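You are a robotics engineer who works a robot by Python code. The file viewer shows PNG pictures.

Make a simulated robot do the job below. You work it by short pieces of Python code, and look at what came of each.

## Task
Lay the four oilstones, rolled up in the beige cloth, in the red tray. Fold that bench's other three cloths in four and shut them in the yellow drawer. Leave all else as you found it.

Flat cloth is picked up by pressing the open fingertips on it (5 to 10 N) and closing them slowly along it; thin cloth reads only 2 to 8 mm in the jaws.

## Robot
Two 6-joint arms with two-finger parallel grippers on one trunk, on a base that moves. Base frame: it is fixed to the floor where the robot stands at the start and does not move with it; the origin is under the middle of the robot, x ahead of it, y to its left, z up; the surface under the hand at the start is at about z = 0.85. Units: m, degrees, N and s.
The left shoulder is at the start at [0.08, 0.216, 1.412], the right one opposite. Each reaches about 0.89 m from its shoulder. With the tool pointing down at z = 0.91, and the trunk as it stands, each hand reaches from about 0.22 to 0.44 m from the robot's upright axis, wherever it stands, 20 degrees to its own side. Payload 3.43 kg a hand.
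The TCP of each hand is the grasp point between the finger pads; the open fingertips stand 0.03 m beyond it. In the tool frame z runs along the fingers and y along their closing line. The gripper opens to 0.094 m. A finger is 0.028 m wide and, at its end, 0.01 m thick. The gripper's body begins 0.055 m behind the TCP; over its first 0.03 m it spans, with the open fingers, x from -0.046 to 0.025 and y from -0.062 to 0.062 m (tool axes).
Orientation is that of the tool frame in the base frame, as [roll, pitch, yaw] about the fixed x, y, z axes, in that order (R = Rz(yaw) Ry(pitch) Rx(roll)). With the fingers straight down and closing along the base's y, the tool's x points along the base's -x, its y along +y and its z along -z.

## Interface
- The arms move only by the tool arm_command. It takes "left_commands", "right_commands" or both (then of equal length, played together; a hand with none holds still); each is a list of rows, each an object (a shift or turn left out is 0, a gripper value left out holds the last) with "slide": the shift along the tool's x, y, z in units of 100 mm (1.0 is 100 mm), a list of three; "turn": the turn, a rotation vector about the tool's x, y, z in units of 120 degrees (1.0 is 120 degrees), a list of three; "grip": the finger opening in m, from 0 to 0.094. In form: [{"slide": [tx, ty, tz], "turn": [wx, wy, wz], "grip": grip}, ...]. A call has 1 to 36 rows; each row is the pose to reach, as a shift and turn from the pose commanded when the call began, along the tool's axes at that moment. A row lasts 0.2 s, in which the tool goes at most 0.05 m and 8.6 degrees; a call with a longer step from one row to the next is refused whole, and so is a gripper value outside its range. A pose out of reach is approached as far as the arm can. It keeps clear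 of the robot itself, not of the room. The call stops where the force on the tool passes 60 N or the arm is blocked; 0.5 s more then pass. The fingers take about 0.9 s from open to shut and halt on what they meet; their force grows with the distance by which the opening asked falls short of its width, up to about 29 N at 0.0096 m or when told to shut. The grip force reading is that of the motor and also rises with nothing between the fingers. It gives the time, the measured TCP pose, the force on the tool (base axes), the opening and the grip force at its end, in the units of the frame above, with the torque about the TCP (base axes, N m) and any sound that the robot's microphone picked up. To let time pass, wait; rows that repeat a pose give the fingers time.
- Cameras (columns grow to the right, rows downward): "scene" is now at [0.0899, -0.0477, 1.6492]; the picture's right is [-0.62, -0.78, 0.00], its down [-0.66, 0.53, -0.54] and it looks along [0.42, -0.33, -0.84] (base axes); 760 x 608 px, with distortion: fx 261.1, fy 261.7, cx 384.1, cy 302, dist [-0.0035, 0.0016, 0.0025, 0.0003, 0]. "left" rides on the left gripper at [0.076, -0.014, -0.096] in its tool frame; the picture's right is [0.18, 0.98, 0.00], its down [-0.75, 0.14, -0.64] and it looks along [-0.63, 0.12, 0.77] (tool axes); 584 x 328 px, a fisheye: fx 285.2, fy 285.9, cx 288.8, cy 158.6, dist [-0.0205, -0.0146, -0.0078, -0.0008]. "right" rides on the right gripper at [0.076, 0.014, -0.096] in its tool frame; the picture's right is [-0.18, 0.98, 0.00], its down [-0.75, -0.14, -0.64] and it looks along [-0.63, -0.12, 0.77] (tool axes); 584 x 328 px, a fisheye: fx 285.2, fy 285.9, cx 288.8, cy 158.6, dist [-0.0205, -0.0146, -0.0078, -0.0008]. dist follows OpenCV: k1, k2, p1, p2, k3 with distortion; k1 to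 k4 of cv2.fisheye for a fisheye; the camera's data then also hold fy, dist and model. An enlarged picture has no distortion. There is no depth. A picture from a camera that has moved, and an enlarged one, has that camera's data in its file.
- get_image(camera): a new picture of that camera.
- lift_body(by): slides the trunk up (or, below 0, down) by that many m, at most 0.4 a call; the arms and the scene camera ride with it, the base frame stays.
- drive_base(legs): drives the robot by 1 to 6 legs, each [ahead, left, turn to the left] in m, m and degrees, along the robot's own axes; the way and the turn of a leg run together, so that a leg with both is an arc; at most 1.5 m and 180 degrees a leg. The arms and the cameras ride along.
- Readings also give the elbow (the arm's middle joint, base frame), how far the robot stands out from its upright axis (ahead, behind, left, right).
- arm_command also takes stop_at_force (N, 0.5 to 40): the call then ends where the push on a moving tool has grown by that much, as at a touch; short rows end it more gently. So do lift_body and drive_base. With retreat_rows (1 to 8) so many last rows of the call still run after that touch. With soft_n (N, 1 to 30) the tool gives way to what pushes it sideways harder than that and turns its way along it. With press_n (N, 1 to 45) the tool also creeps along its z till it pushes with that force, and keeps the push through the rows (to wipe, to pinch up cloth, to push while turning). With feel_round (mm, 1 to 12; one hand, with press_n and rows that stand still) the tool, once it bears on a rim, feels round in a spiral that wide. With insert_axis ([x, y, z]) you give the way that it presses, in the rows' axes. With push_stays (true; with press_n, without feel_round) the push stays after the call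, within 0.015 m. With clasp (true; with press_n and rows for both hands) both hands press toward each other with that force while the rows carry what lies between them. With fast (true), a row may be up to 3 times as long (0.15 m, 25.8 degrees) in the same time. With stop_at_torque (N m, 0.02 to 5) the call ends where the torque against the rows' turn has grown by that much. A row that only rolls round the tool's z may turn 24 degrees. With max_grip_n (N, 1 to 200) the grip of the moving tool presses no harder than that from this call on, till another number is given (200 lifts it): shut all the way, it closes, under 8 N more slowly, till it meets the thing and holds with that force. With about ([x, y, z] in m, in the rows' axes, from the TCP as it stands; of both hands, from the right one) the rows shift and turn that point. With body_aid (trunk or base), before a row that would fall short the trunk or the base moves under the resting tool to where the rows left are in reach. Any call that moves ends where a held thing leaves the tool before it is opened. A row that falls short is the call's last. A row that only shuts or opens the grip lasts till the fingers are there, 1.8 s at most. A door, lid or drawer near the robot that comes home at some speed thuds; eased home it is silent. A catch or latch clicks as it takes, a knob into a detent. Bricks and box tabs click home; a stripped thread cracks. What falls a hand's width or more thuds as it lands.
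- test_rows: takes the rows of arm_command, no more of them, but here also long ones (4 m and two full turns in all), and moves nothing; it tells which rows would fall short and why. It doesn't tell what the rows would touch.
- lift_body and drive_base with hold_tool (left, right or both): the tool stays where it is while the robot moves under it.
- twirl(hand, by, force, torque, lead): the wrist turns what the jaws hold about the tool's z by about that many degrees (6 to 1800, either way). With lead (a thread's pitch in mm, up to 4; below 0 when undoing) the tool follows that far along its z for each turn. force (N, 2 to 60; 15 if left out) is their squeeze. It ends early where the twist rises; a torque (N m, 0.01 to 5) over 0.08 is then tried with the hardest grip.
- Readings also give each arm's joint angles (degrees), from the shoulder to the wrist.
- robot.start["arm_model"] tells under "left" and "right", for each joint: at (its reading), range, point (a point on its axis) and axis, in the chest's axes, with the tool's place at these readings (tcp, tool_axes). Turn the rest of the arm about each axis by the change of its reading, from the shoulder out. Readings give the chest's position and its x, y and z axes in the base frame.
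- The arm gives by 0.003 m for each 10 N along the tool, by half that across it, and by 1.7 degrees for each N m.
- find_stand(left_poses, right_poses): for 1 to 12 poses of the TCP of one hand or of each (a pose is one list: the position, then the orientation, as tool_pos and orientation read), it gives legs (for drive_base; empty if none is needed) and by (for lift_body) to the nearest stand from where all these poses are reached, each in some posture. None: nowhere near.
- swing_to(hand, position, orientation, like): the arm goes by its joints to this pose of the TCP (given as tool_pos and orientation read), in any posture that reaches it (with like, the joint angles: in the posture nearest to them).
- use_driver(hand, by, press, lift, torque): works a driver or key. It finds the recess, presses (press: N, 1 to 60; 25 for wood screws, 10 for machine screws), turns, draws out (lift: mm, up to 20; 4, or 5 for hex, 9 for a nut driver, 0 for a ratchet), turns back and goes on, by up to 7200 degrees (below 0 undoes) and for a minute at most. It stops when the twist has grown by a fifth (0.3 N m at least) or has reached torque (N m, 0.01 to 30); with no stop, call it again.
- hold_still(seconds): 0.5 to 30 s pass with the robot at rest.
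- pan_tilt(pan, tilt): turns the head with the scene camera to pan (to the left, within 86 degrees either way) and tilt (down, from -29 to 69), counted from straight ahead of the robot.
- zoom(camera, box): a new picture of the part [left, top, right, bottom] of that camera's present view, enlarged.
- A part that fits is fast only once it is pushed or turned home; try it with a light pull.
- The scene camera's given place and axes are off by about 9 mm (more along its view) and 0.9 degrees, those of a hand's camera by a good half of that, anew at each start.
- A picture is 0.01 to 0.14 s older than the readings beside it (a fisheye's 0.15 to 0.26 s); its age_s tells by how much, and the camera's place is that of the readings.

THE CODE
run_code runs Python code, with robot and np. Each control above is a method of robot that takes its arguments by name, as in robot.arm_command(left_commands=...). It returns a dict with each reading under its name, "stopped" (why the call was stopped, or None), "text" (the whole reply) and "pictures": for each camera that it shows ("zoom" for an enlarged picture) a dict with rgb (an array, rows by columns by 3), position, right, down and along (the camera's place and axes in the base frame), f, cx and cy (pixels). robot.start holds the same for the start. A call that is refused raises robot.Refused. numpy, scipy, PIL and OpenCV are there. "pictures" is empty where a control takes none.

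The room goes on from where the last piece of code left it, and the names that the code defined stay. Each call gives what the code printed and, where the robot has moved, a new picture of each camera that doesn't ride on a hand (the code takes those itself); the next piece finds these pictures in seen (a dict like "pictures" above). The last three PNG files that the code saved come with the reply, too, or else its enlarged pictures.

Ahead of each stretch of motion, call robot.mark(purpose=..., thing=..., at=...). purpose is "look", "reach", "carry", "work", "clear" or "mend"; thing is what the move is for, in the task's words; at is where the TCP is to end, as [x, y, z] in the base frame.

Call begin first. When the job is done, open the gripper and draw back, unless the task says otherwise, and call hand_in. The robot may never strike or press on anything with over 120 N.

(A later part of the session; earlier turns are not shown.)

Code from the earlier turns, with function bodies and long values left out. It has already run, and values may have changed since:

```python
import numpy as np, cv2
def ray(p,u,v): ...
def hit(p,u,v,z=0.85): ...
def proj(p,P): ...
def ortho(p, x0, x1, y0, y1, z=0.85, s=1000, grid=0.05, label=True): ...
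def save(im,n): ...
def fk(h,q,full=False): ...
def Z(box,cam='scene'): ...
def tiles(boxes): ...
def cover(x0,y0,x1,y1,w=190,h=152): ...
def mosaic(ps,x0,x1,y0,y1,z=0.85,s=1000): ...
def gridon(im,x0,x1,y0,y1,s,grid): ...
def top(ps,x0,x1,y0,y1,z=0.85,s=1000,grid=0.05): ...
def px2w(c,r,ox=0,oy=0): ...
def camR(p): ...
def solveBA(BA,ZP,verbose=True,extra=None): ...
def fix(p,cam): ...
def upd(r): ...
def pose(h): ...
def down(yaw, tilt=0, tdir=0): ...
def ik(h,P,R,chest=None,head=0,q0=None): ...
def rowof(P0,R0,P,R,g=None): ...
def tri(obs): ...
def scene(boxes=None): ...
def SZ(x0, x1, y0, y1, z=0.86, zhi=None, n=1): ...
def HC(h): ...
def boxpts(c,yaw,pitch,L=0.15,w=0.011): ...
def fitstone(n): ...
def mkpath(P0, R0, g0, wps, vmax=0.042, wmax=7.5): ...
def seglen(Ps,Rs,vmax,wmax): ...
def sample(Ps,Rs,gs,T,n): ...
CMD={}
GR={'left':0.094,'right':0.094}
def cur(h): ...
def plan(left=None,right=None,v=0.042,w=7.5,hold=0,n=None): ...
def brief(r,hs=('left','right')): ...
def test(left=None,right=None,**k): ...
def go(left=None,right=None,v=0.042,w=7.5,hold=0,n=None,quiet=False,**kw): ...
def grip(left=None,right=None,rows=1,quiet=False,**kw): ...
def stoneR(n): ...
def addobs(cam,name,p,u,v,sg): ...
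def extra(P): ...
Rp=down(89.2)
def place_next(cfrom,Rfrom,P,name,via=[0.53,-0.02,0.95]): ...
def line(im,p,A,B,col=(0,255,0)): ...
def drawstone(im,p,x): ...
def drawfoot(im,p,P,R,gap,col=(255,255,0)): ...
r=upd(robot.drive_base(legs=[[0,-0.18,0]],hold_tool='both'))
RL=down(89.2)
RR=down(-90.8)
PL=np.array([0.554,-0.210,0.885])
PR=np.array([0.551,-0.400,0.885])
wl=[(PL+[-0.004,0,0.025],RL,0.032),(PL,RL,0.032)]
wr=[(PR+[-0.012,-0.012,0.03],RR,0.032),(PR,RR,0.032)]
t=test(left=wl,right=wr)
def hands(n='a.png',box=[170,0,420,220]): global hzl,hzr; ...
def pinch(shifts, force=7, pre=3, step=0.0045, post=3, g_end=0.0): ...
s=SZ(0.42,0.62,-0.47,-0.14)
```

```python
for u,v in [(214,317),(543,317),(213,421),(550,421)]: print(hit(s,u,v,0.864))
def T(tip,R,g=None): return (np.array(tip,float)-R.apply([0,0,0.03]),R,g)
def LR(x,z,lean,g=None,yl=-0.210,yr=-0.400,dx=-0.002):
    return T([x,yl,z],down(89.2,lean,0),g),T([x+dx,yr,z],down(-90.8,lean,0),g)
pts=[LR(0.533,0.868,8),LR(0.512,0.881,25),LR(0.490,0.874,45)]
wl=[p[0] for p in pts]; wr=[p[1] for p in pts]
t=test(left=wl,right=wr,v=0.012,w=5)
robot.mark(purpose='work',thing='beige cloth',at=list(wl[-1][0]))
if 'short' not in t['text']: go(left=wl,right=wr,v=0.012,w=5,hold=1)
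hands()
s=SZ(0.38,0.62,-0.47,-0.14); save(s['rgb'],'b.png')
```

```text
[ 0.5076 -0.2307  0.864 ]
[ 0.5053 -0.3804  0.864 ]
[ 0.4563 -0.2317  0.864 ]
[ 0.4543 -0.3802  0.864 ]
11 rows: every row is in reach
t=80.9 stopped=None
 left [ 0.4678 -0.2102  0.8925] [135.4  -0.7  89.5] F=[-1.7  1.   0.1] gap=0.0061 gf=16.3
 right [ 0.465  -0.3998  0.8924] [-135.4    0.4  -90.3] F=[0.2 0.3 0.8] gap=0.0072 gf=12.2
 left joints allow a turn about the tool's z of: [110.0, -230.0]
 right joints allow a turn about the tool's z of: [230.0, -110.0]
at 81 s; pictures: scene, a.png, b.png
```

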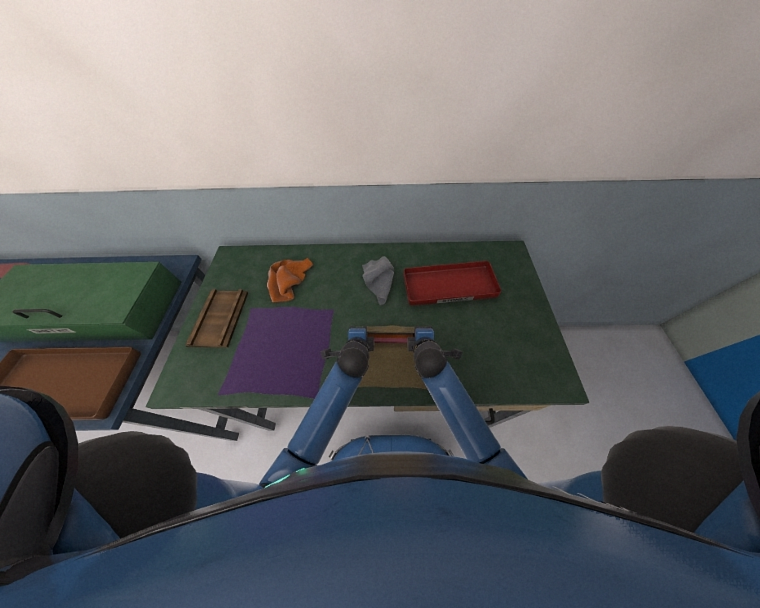

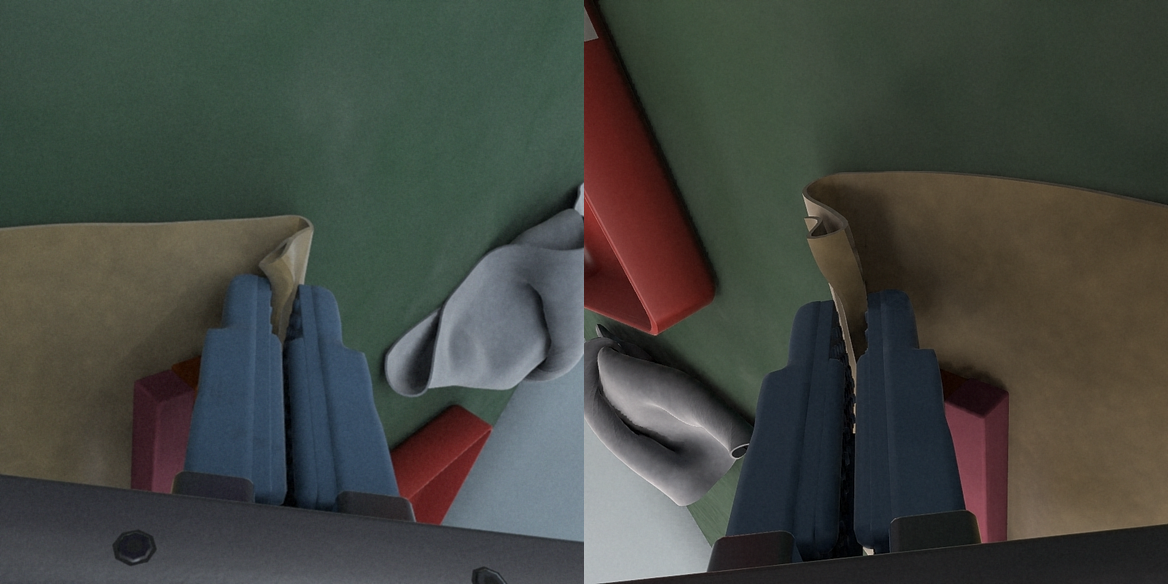

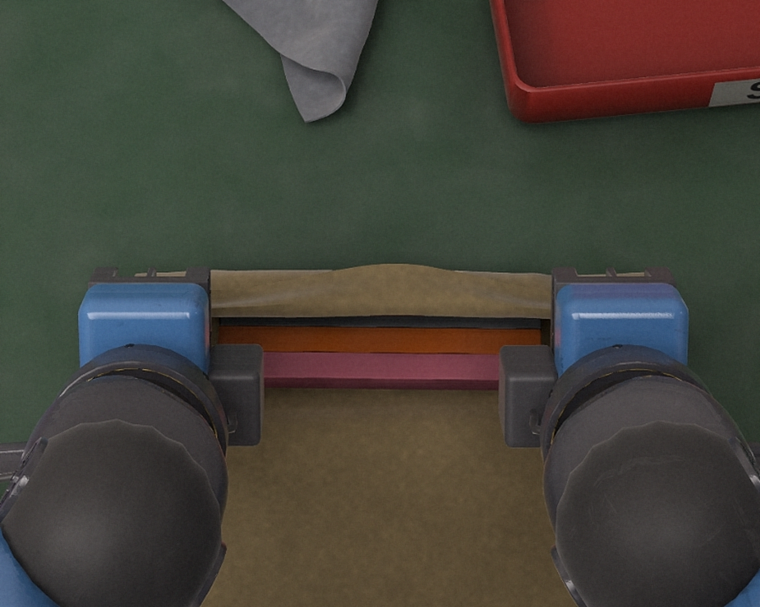

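```python
grip(left=0.0098,right=0.0105)
hands(box=[230,20,350,140])
s=SZ(0.42,0.56,-0.44,-0.17); save(s['rgb'],'b.png')
```

```text
t=81.5 stopped=None
 left [ 0.4679 -0.2101  0.8923] [135.4  -0.7  89.5] F=[-1.9  1.4  0.2] gap=0.0103 gf=0.1
 right [ 0.4651 -0.3999  0.8921] [-135.4    0.4  -90.3] F=[-0.6 -0.2  0.9] gap=0.0103 gf=0.0
 left joints allow a turn about the tool's z of: [110.0, -230.0]
 right joints allow a turn about the tool's z of: [230.0, -110.0]
at 82 s; pictures: scene, a.png, b.png
```

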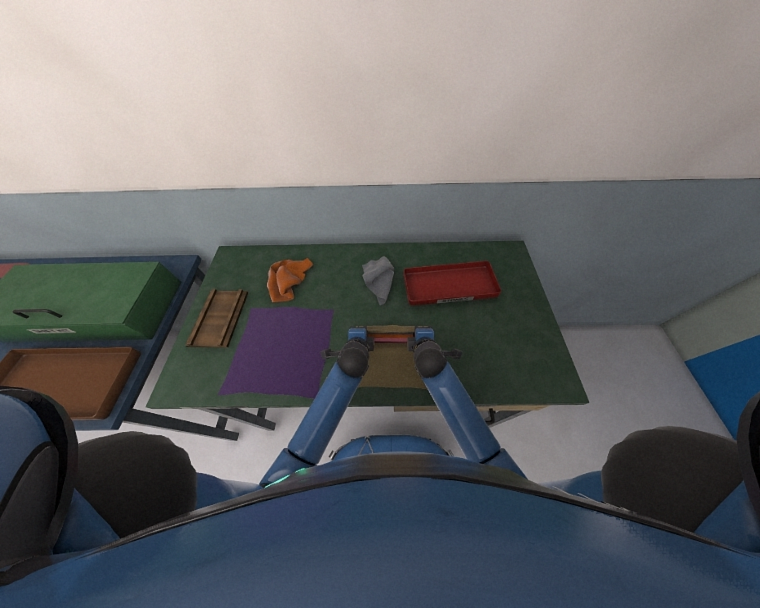

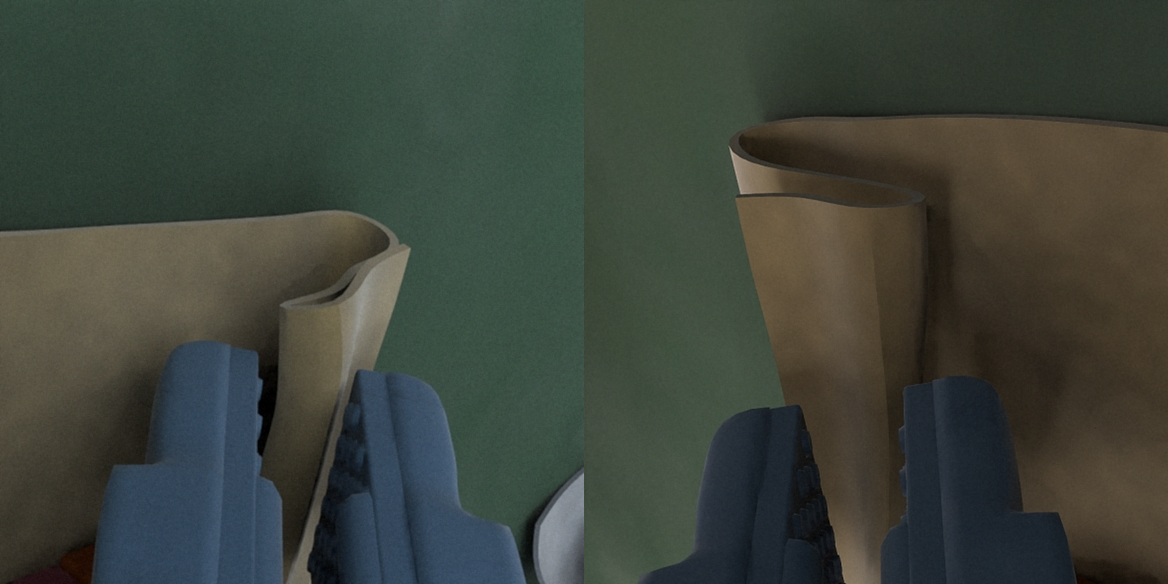

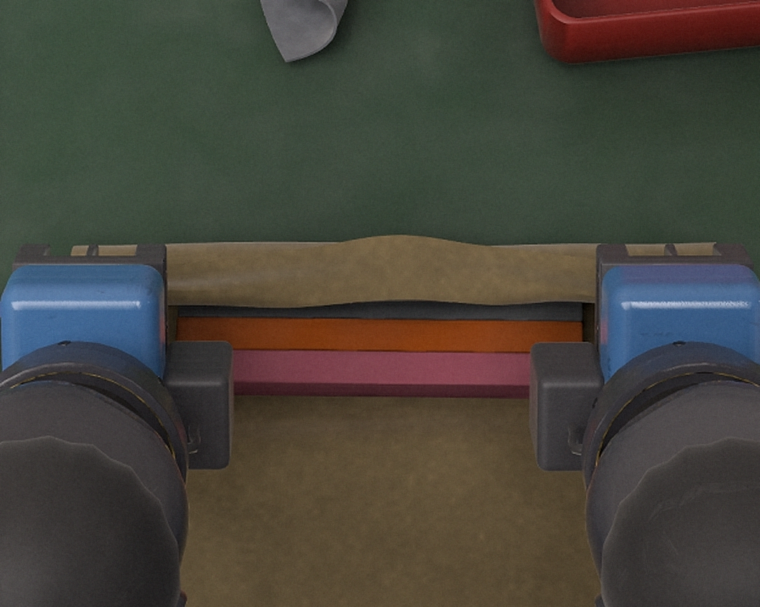

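```python
pts=[LR(0.486,0.8675,45),LR(0.462,0.866,45)]
go(left=[p[0] for p in pts],right=[p[1] for p in pts],v=0.006,w=5)
hands(box=[230,20,350,140])
s=SZ(0.42,0.56,-0.44,-0.17); save(s['rgb'],'b.png')
```

```text
t=83.5 stopped=None
 left [ 0.44   -0.2097  0.8838] [135.4  -0.7  89.5] F=[-0.2  1.6 -0.5] gap=0.0103 gf=0.0
 right [ 0.4372 -0.401   0.8841] [-135.4    0.4  -90.3] F=[ 1.4  0.1 -0.1] gap=0.0103 gf=0.1
 left joints allow a turn about the tool's z of: [120.0, -220.0]
 right joints allow a turn about the tool's z of: [220.0, -120.0]
at 84 s; pictures: scene, a.png, b.png
```

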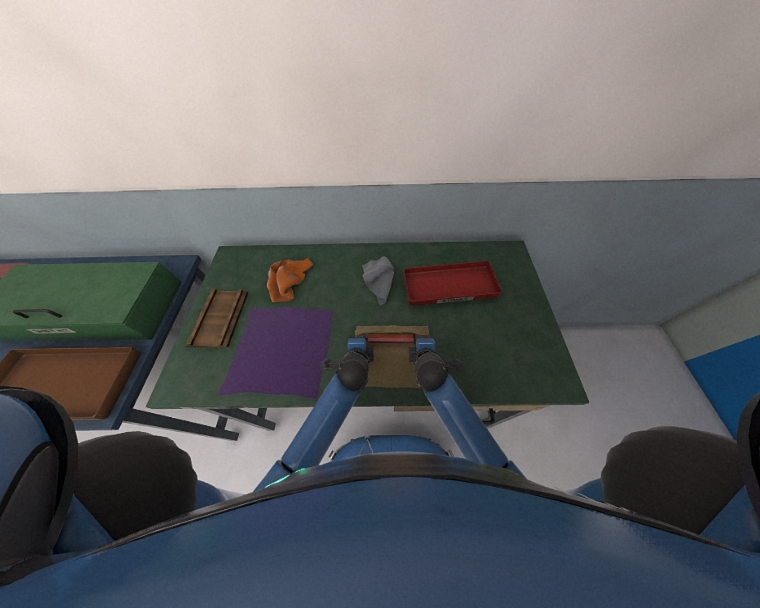

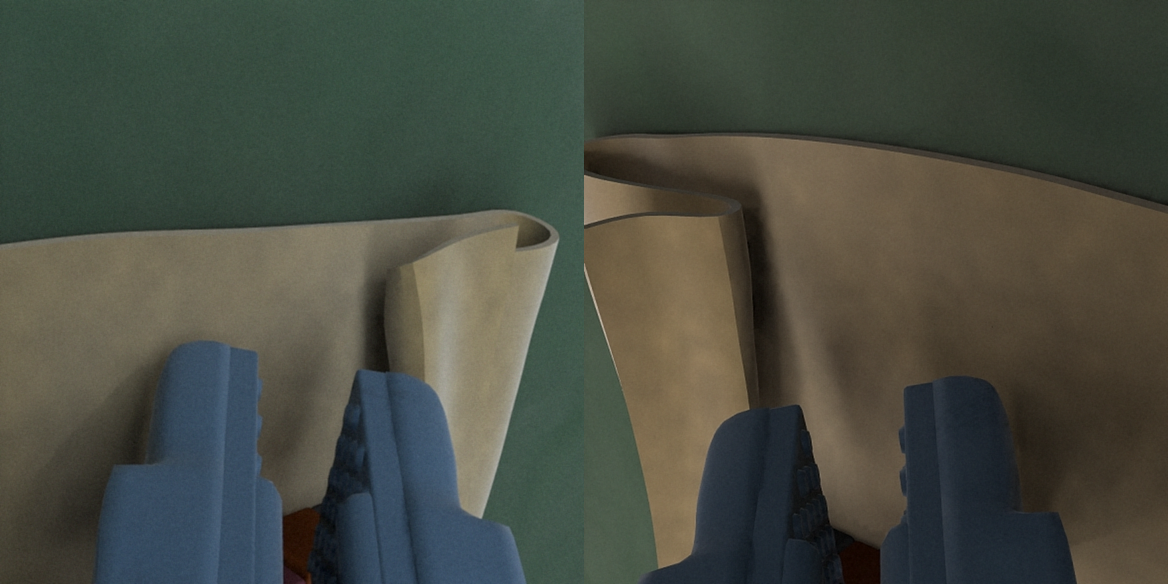

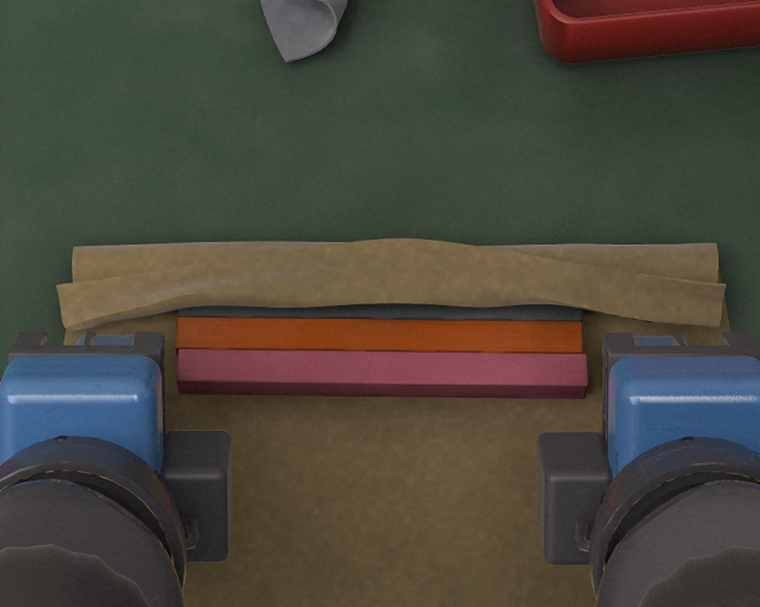

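```python
save(top(s,0.44,0.54,-0.45,-0.16,z=0.867,s=4000,grid=0.01),'c.png')
def LR2(x,z,lean,g=None,yl=-0.245,yr=-0.365,dx=-0.004): return LR(x,z,lean,g,yl,yr,dx)
pts=[LR(0.462,0.885,35,0.0103),LR2(0.495,0.892,12,0.0),LR2(0.511,0.873,0,0.0)]
wl=[p[0] for p in pts]; wr=[p[1] for p in pts]
t=test(left=wl,right=wr,v=0.03)
print(wl[-1][0],wr[-1][0])
```

```text
8 rows: every row is in reach
[ 0.511 -0.245  0.903] [ 0.507 -0.365  0.903]
at 84 s; pictures: scene, c.png
```

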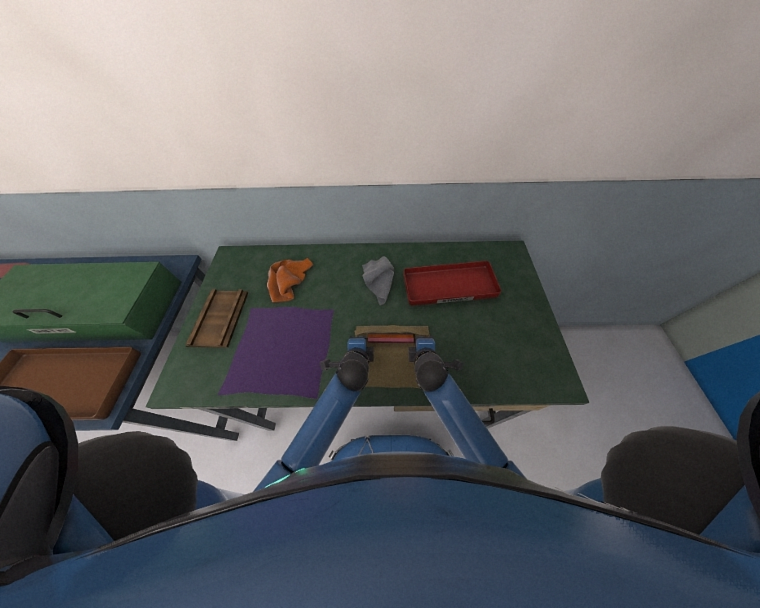

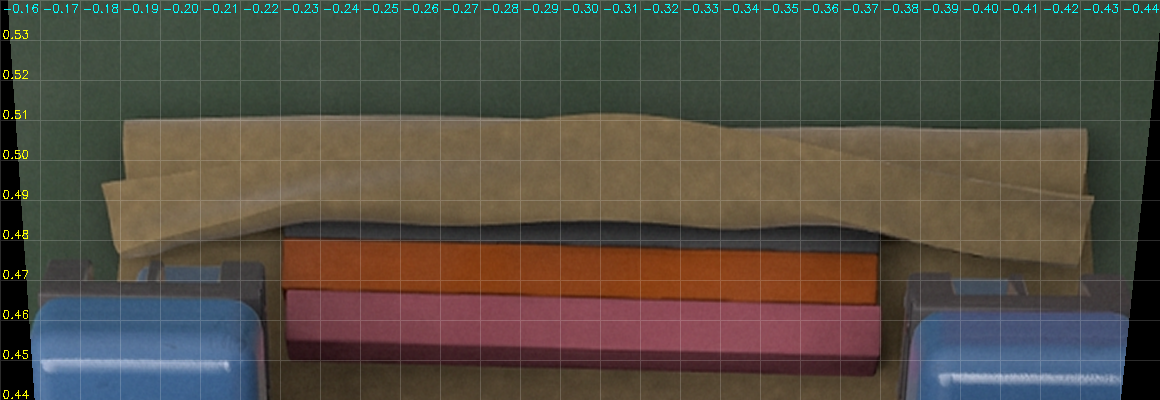

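```python
pts=[LR(0.462,0.885,35,0.0103),LR2(0.492,0.890,12,0.0,dx=-0.001),LR2(0.506,0.871,0,0.0,dx=-0.001)]
wl=[p[0] for p in pts]; wr=[p[1] for p in pts]
robot.mark(purpose='mend',thing='beige cloth',at=[0.48,-0.245,0.896])
go(left=wl,right=wr,v=0.03,hold=1)
def wipe(shifts,force,n,pre=2):
    c={}
    for h,sh in shifts.items():
        P0,R0=cur(h); c[h+'_commands']=[{'slide':[0,0,0]} for _ in range(pre)]+[rowof(P0,R0,P0+np.array(sh)*i/n,R0) for i in range(1,n+1)]
    r=upd(robot.arm_command(**c,press_n=force))
    for h in shifts: CMD.pop(h,None)
    brief(r,list(shifts)); return r
wipe({'left':[-0.024,0,0],'right':[-0.024,0,0]},3,5)
hands(box=[200,0,380,160])
s=SZ(0.42,0.56,-0.44,-0.17); save(s['rgb'],'b.png')
```

```text
t=85.7 stopped=None
 left [ 0.5045 -0.2442  0.8975] [-179.7    0.1   89. ] F=[-1.8  2.6  0.7] gap=0.0000 gf=22.1
 right [ 0.5028 -0.3661  0.8978] [179.7  -0.1 -90.7] F=[ 0.7  1.  -1. ] gap=0.0000 gf=22.3
 left joints allow a turn about the tool's z of: [100.0, -240.0]
 right joints allow a turn about the tool's z of: [240.0, -100.0]
t=87.5 stopped=None
 left [ 0.4809 -0.244   0.8966] [-179.8    0.1   89.1] F=[2.1 2.1 4.1] gap=0.0000 gf=22.4
 right [ 0.48   -0.3653  0.8963] [179.9   0.  -90.7] F=[2.1 2.9 3. ] gap=0.0000 gf=22.0
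 left joints allow a turn about the tool's z of: [100.0, -240.0]
 right joints allow a turn about the tool's z of: [240.0, -100.0]
at 88 s; pictures: scene, a.png, b.png
```

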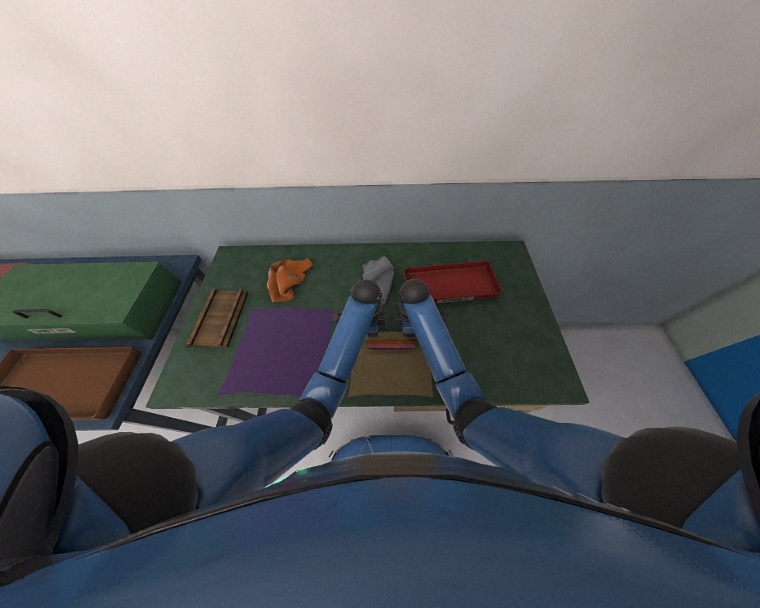

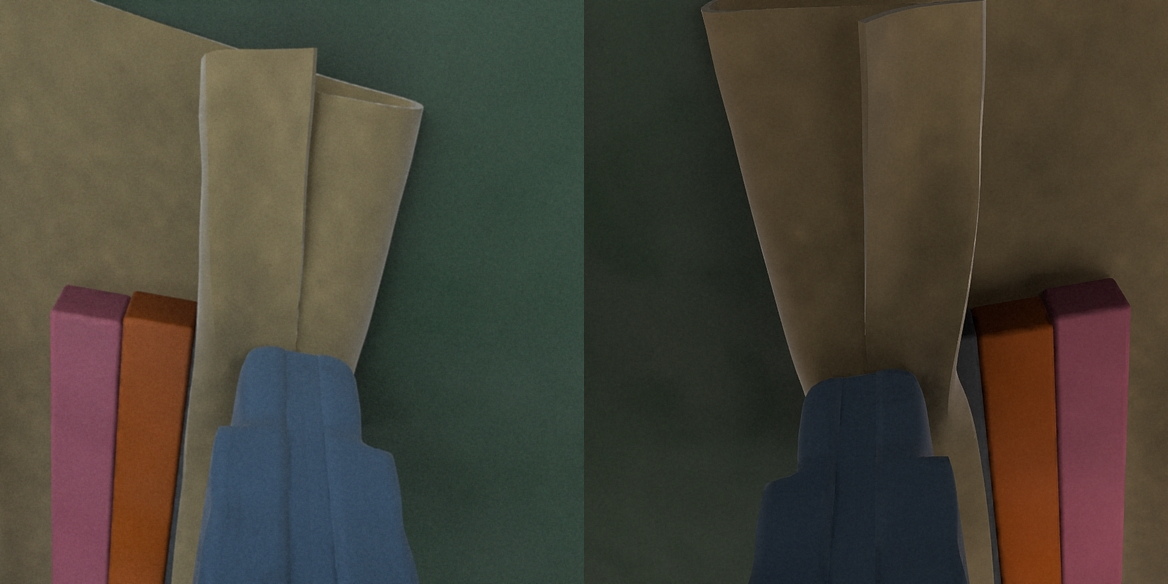

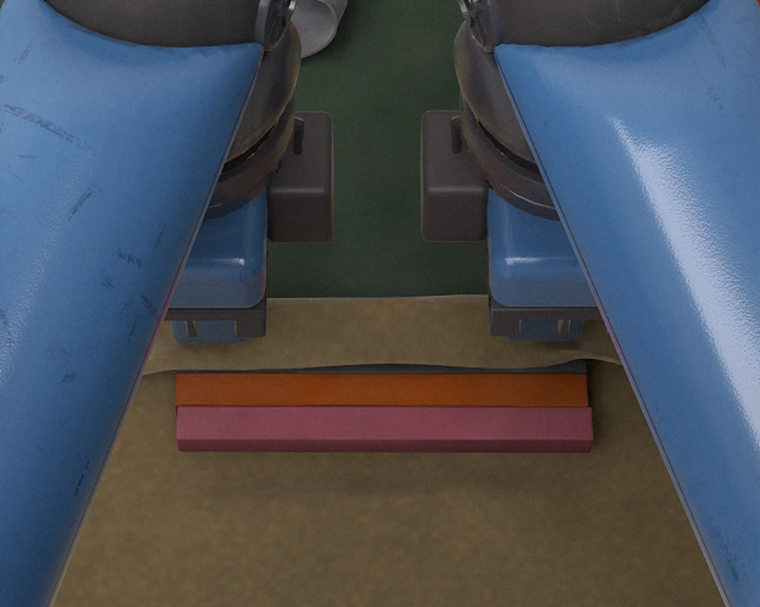

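```python
print('L pink near top',hit(hzl,52,308,0.864),hit(hzl,52,500,0.864),'hem edge',hit(hzl,297,335,0.867),'near fold',hit(hzl,192,400,0.867),'far',hit(hzl,356,365,0.863))
print('R pink near top',hit(hzr,1130-584,305,0.864),hit(hzr,1127-584,500,0.864),'hem edge',hit(hzr,866-584,350,0.867),'near fold',hit(hzr,965-584,400,0.867),'far',hit(hzr,805-584,390,0.863))
save(np.hstack([top(hzl,0.42,0.51,-0.28,-0.17,z=0.866,s=6000,grid=0.01),top(hzr,0.42,0.51,-0.44,-0.33,z=0.866,s=6000,grid=0.01)]),'a.png')
```

```text
L pink near top [ 0.4373 -0.23    0.864 ] [ 0.4365 -0.2728  0.864 ] hem edge [ 0.4802 -0.2262  0.867 ] near fold [ 0.4633 -0.2423  0.867 ] far [ 0.4925 -0.232   0.863 ]
R pink near top [ 0.4323 -0.3823  0.864 ] [ 0.4324 -0.3409  0.864 ] hem edge [ 0.4772 -0.3844  0.867 ] near fold [ 0.4618 -0.3715  0.867 ] far [ 0.4901 -0.377   0.863 ]
at 88 s; pictures: a.png
```

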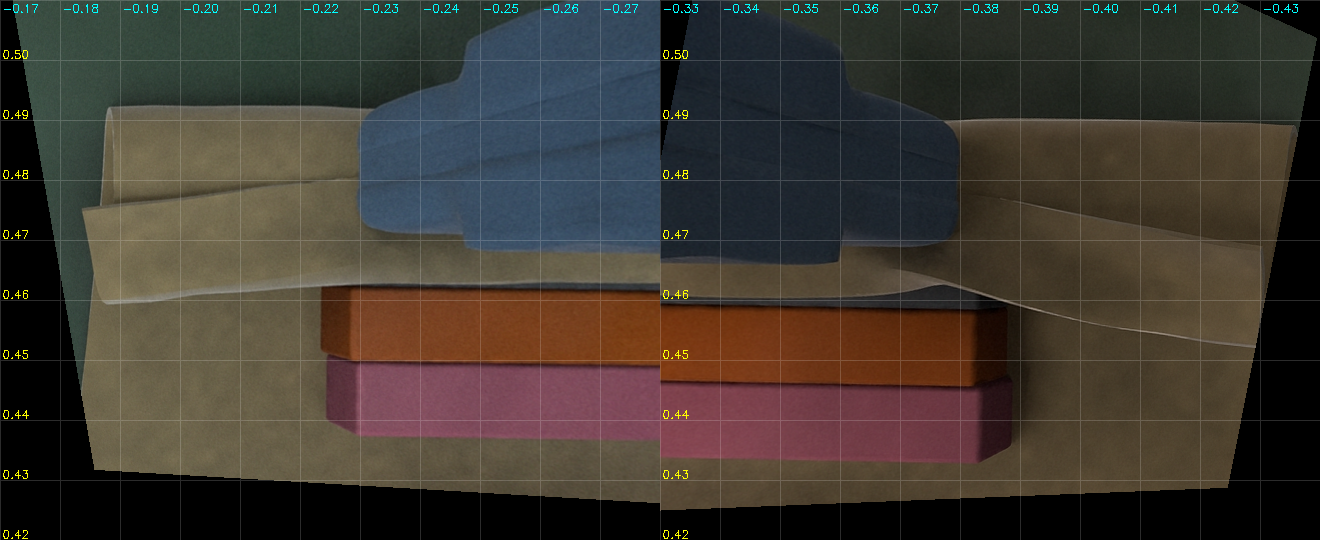

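```python
def hookpose(h,xf,xp,zf,y,drop=0.006):
    th=np.arctan2(drop,xf-xp); g=(xf-xp)/np.cos(th); u=np.array([np.cos(th),0,np.sin(th)])
    tip=np.array([xf,y,zf])-u*g/2
    return T(tip,down(89.2 if h=='left' else -90.8,np.degrees(th),0),g)
HK={'left':(0.4850,0.4355,-0.229),'right':(0.4835,0.4325,-0.382)}
w={}
for h,(xf,xp,y) in HK.items():
    P,R=pose(h); a=hookpose(h,xf,xp,0.878,y); b=hookpose(h,xf,xp,0.8685,y)
    w[h]=[(P+[0,0,0.008],R,0.004),a,b]
robot.mark(purpose='mend',thing='beige cloth',at=list(w['left'][-1][0]))
go(left=w['left'][:2],right=w['right'][:2],n=5,hold=1,quiet=True)
go(left=w['left'][2:],right=w['right'][2:],v=0.006,hold=1)
hands(box=[180,0,400,180])
```

```text
t=90.4 stopped=None
 left [ 0.4569 -0.2297  0.8959] [173.4  -0.1  89.4] F=[-1.1  2.1  3.4] gap=0.0498 gf=0.1
 right [ 0.4536 -0.3823  0.8938] [-173.8    0.   -90.9] F=[-0.9  1.  -1.1] gap=0.0513 gf=0.0
 left joints allow a turn about the tool's z of: [100.0, -240.0]
 right joints allow a turn about the tool's z of: [240.0, -100.0]
at 90 s; pictures: scene, a.png
```

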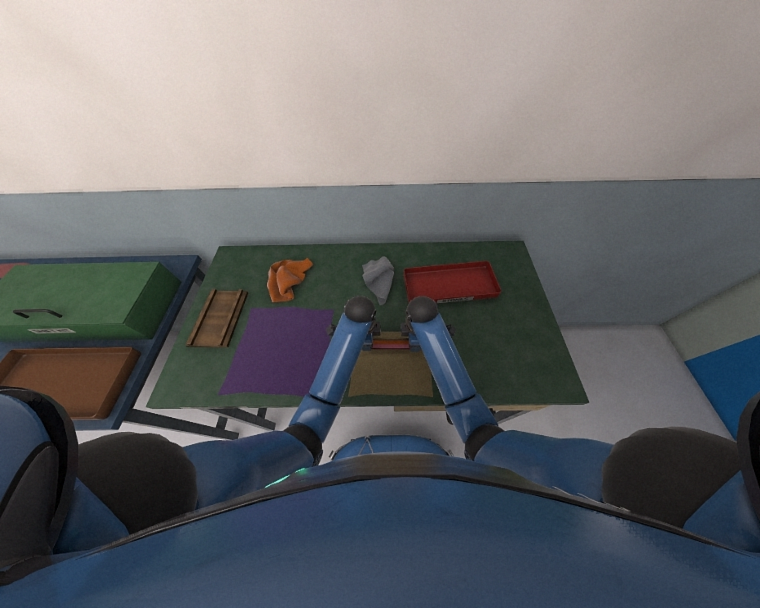

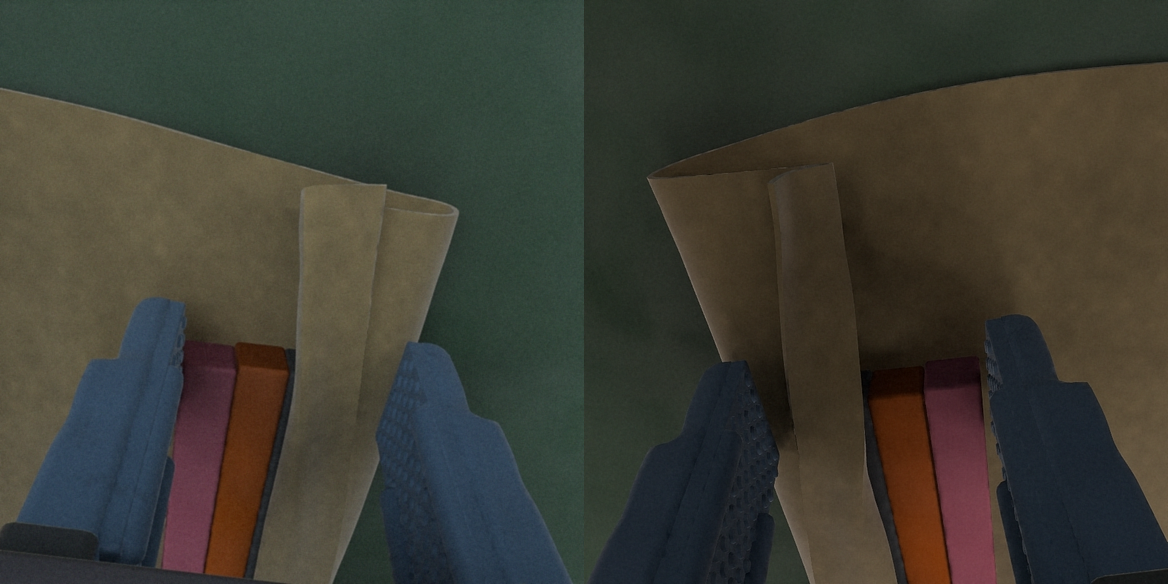

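```python
HK={'left':(0.4840,0.4345,-0.229),'right':(0.4825,0.4315,-0.382)}
def hookrows(h,x0,x1,n,pre=3):
    xf,xp,y=HK[h]; P0,R0=cur(h); zf=ZF[h]
    rows=[]
    xs=[x0]*pre+list(np.linspace(x0,x1,n+1)[1:])+[x1]
    for i,x in enumerate(xs):
        P,R,g=hookpose(h,x,xp+(0.0015 if i>=pre else 0),zf,y)
        gx=xs[min(i+1,len(xs)-1)]; g=hookpose(h,gx,xp+0.0015,zf,y)[2] if i>=pre-1 else None
        rows.append(rowof(P0,R0,P,R,g))
    return rows,g
ZF={'left':0.8675,'right':0.8675}
cl,gl=hookrows('left',0.484,0.464,4); cr,gr=hookrows('right',0.4825,0.4615,4)
r=upd(robot.arm_command(left_commands=cl,right_commands=cr,press_n=3)); GR['left']=gl; GR['right']=gr; CMD.clear(); brief(r)
hands(box=[180,0,400,180])
s=SZ(0.40,0.54,-0.44,-0.17); save(s['rgb'],'b.png')
```

```text
t=92.7 stopped=None
 left [ 0.4434 -0.23    0.8955] [168.   -0.2  89.3] F=[-2.4  1.3  4.3] gap=0.0293 gf=0.2
 right [ 0.4407 -0.3819  0.8913] [-168.2    0.   -90.9] F=[0.9 1.9 1.2] gap=0.0296 gf=1.1
 left joints allow a turn about the tool's z of: [100.0, -240.0]
 right joints allow a turn about the tool's z of: [230.0, -100.0]
at 93 s; pictures: scene, a.png, b.png
```

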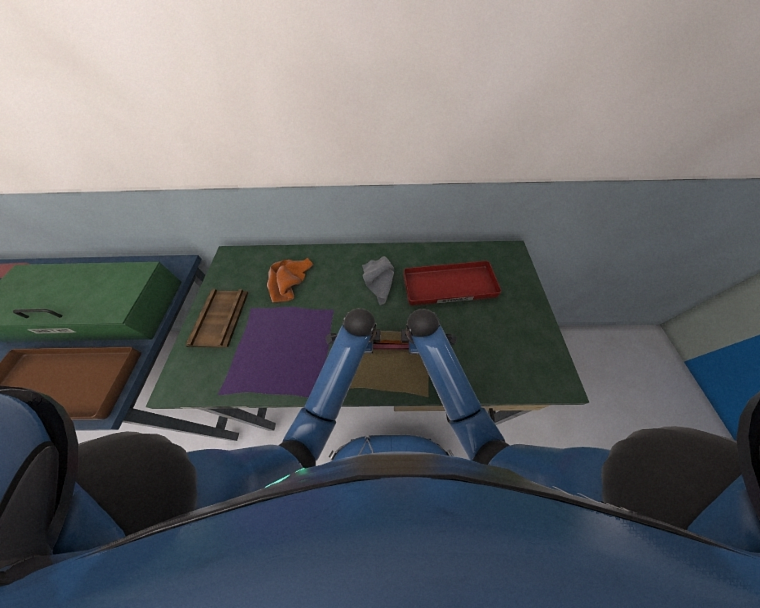

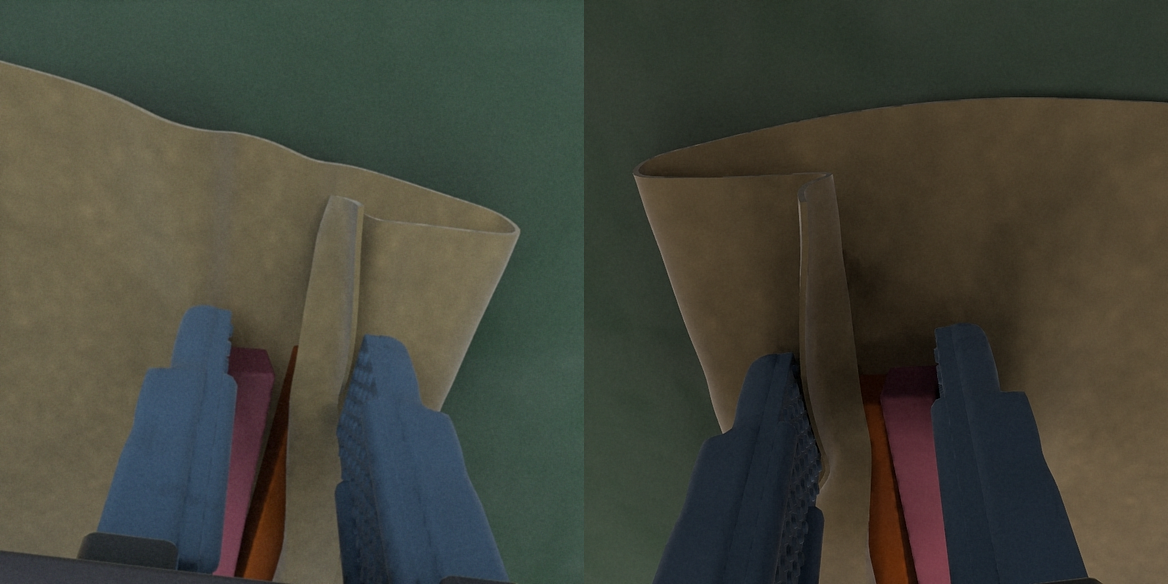

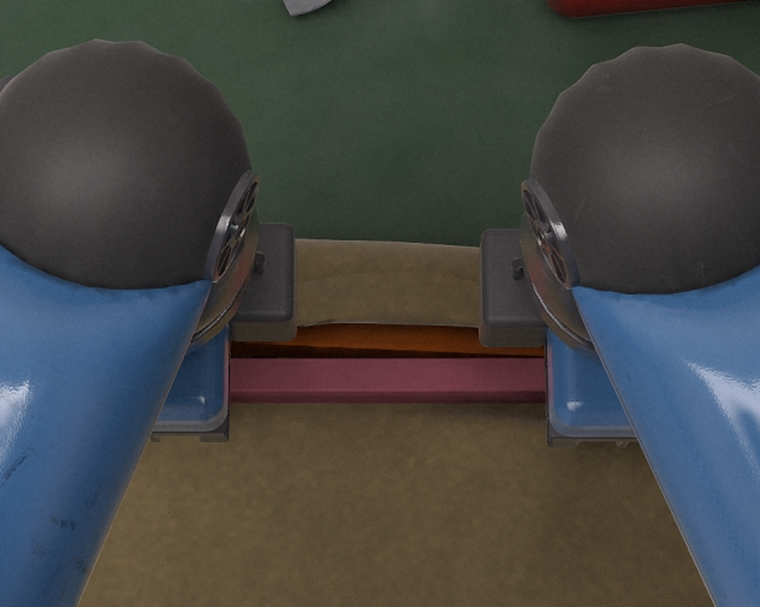

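```python
a=np.hstack([top(hzl,0.41,0.52,-0.28,-0.17,z=0.865,s=5000,grid=0.01),top(hzr,0.41,0.52,-0.44,-0.33,z=0.865,s=5000,grid=0.01)])
save(a,'a.png'); save(top(s,0.41,0.52,-0.40,-0.21,z=0.865,s=5000,grid=0.01),'b.png')
```

```text
at 93 s; pictures: a.png, b.png
```

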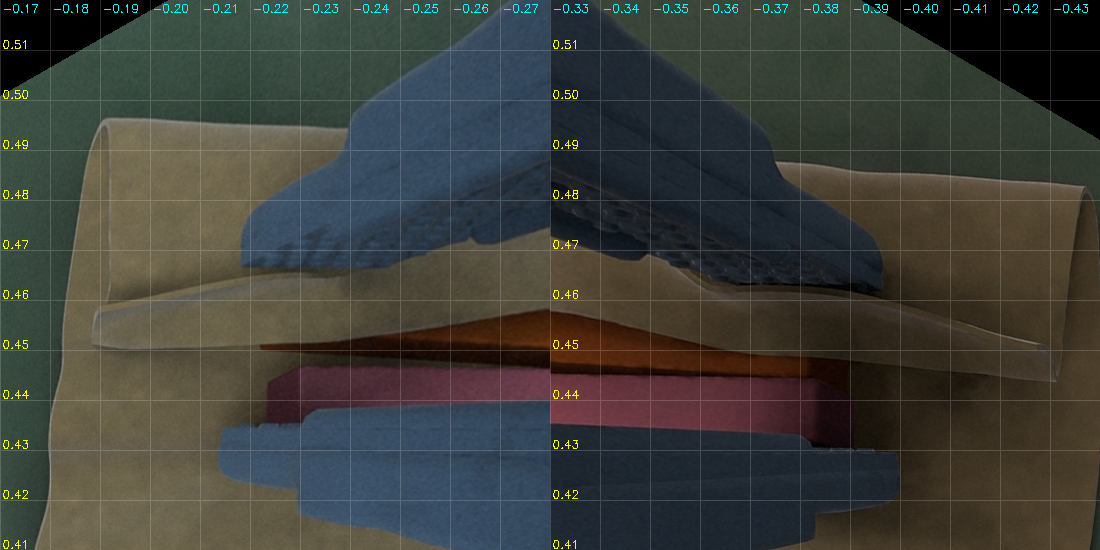

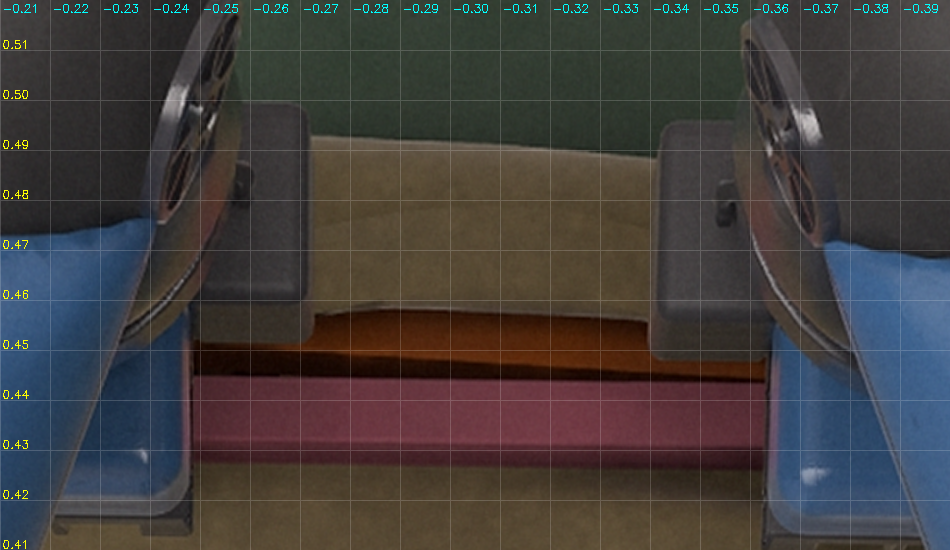

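```python
Pl,Rl=pose('left'); Pr,Rr=pose('right')
robot.mark(purpose='mend',thing='beige cloth',at=list(Pl+[-0.036,0,-0.002]))
go(left=[(Pl+[-0.008,0,-0.0005],Rl),(Pl+[-0.024,0,-0.002],Rl)],right=[(Pr+[-0.006,0,0.002],Rr),(Pr+[-0.021,0,0.002],Rr)],v=0.005)
hands(box=[180,0,400,180])
s=SZ(0.40,0.54,-0.44,-0.17); save(s['rgb'],'b.png')
```

```text
t=94.5 stopped=None
 left [ 0.42   -0.2293  0.891 ] [167.8  -0.3  89.3] F=[-0.5  2.4  0.9] gap=0.0293 gf=0.0
 right [ 0.4202 -0.3819  0.8916] [-168.3    0.   -90.9] F=[1.  1.2 1.1] gap=0.0296 gf=0.2
 left joints allow a turn about the tool's z of: [100.0, -230.0]
 right joints allow a turn about the tool's z of: [230.0, -100.0]
at 95 s; pictures: scene, a.png, b.png
```

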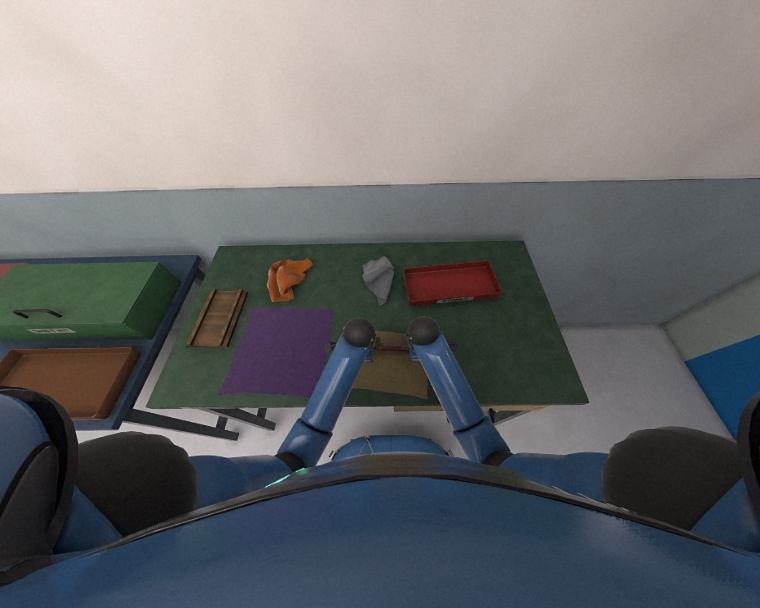

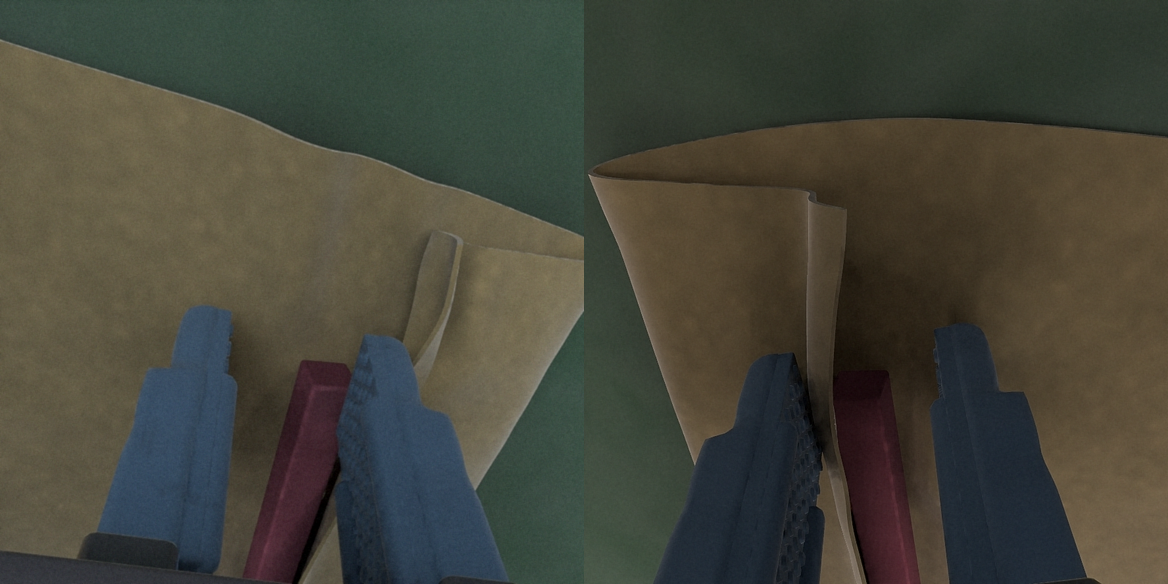

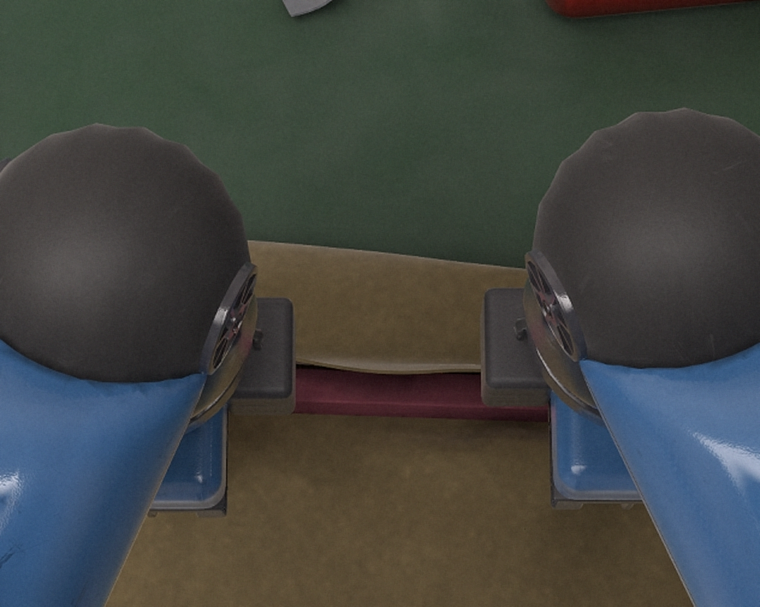

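```python
Pl,Rl=pose('left'); Pr,Rr=pose('right')
wl=[(Pl+[-0.006,0,0.014],Rl),([0.325,-0.205,0.915],down(87),0.024)]
wr=[(Pr+[-0.006,0,0.014],Rr),([0.315,-0.385,0.915],down(-93),0.024)]
t=test(left=wl,right=wr,v=0.03)
robot.mark(purpose='reach',thing='beige cloth',at=[0.30,-0.2,0.882])
if 'short' not in t['text']: go(left=wl,right=wr,v=0.03,hold=1)
hands(box=[130,0,450,220])
s=SZ(0.24,0.56,-0.47,-0.14); save(top(s,0.24,0.56,-0.47,-0.14,z=0.855,s=2500,grid=0.02),'b.png')
```

```text
5 rows: every row is in reach
t=96.7 stopped=None
 left [ 0.325  -0.2047  0.9132] [-179.9   -0.1   86.9] F=[-1.9  0.8  0.3] gap=0.0232 gf=0.2
 right [ 0.3156 -0.3853  0.9141] [179.7   0.  -92.7] F=[ 0.4  3.2 -0.1] gap=0.0236 gf=0.1
 left joints allow a turn about the tool's z of: [100.0, -240.0]
 right joints allow a turn about the tool's z of: [230.0, -110.0]
at 97 s; pictures: scene, a.png, b.png
```

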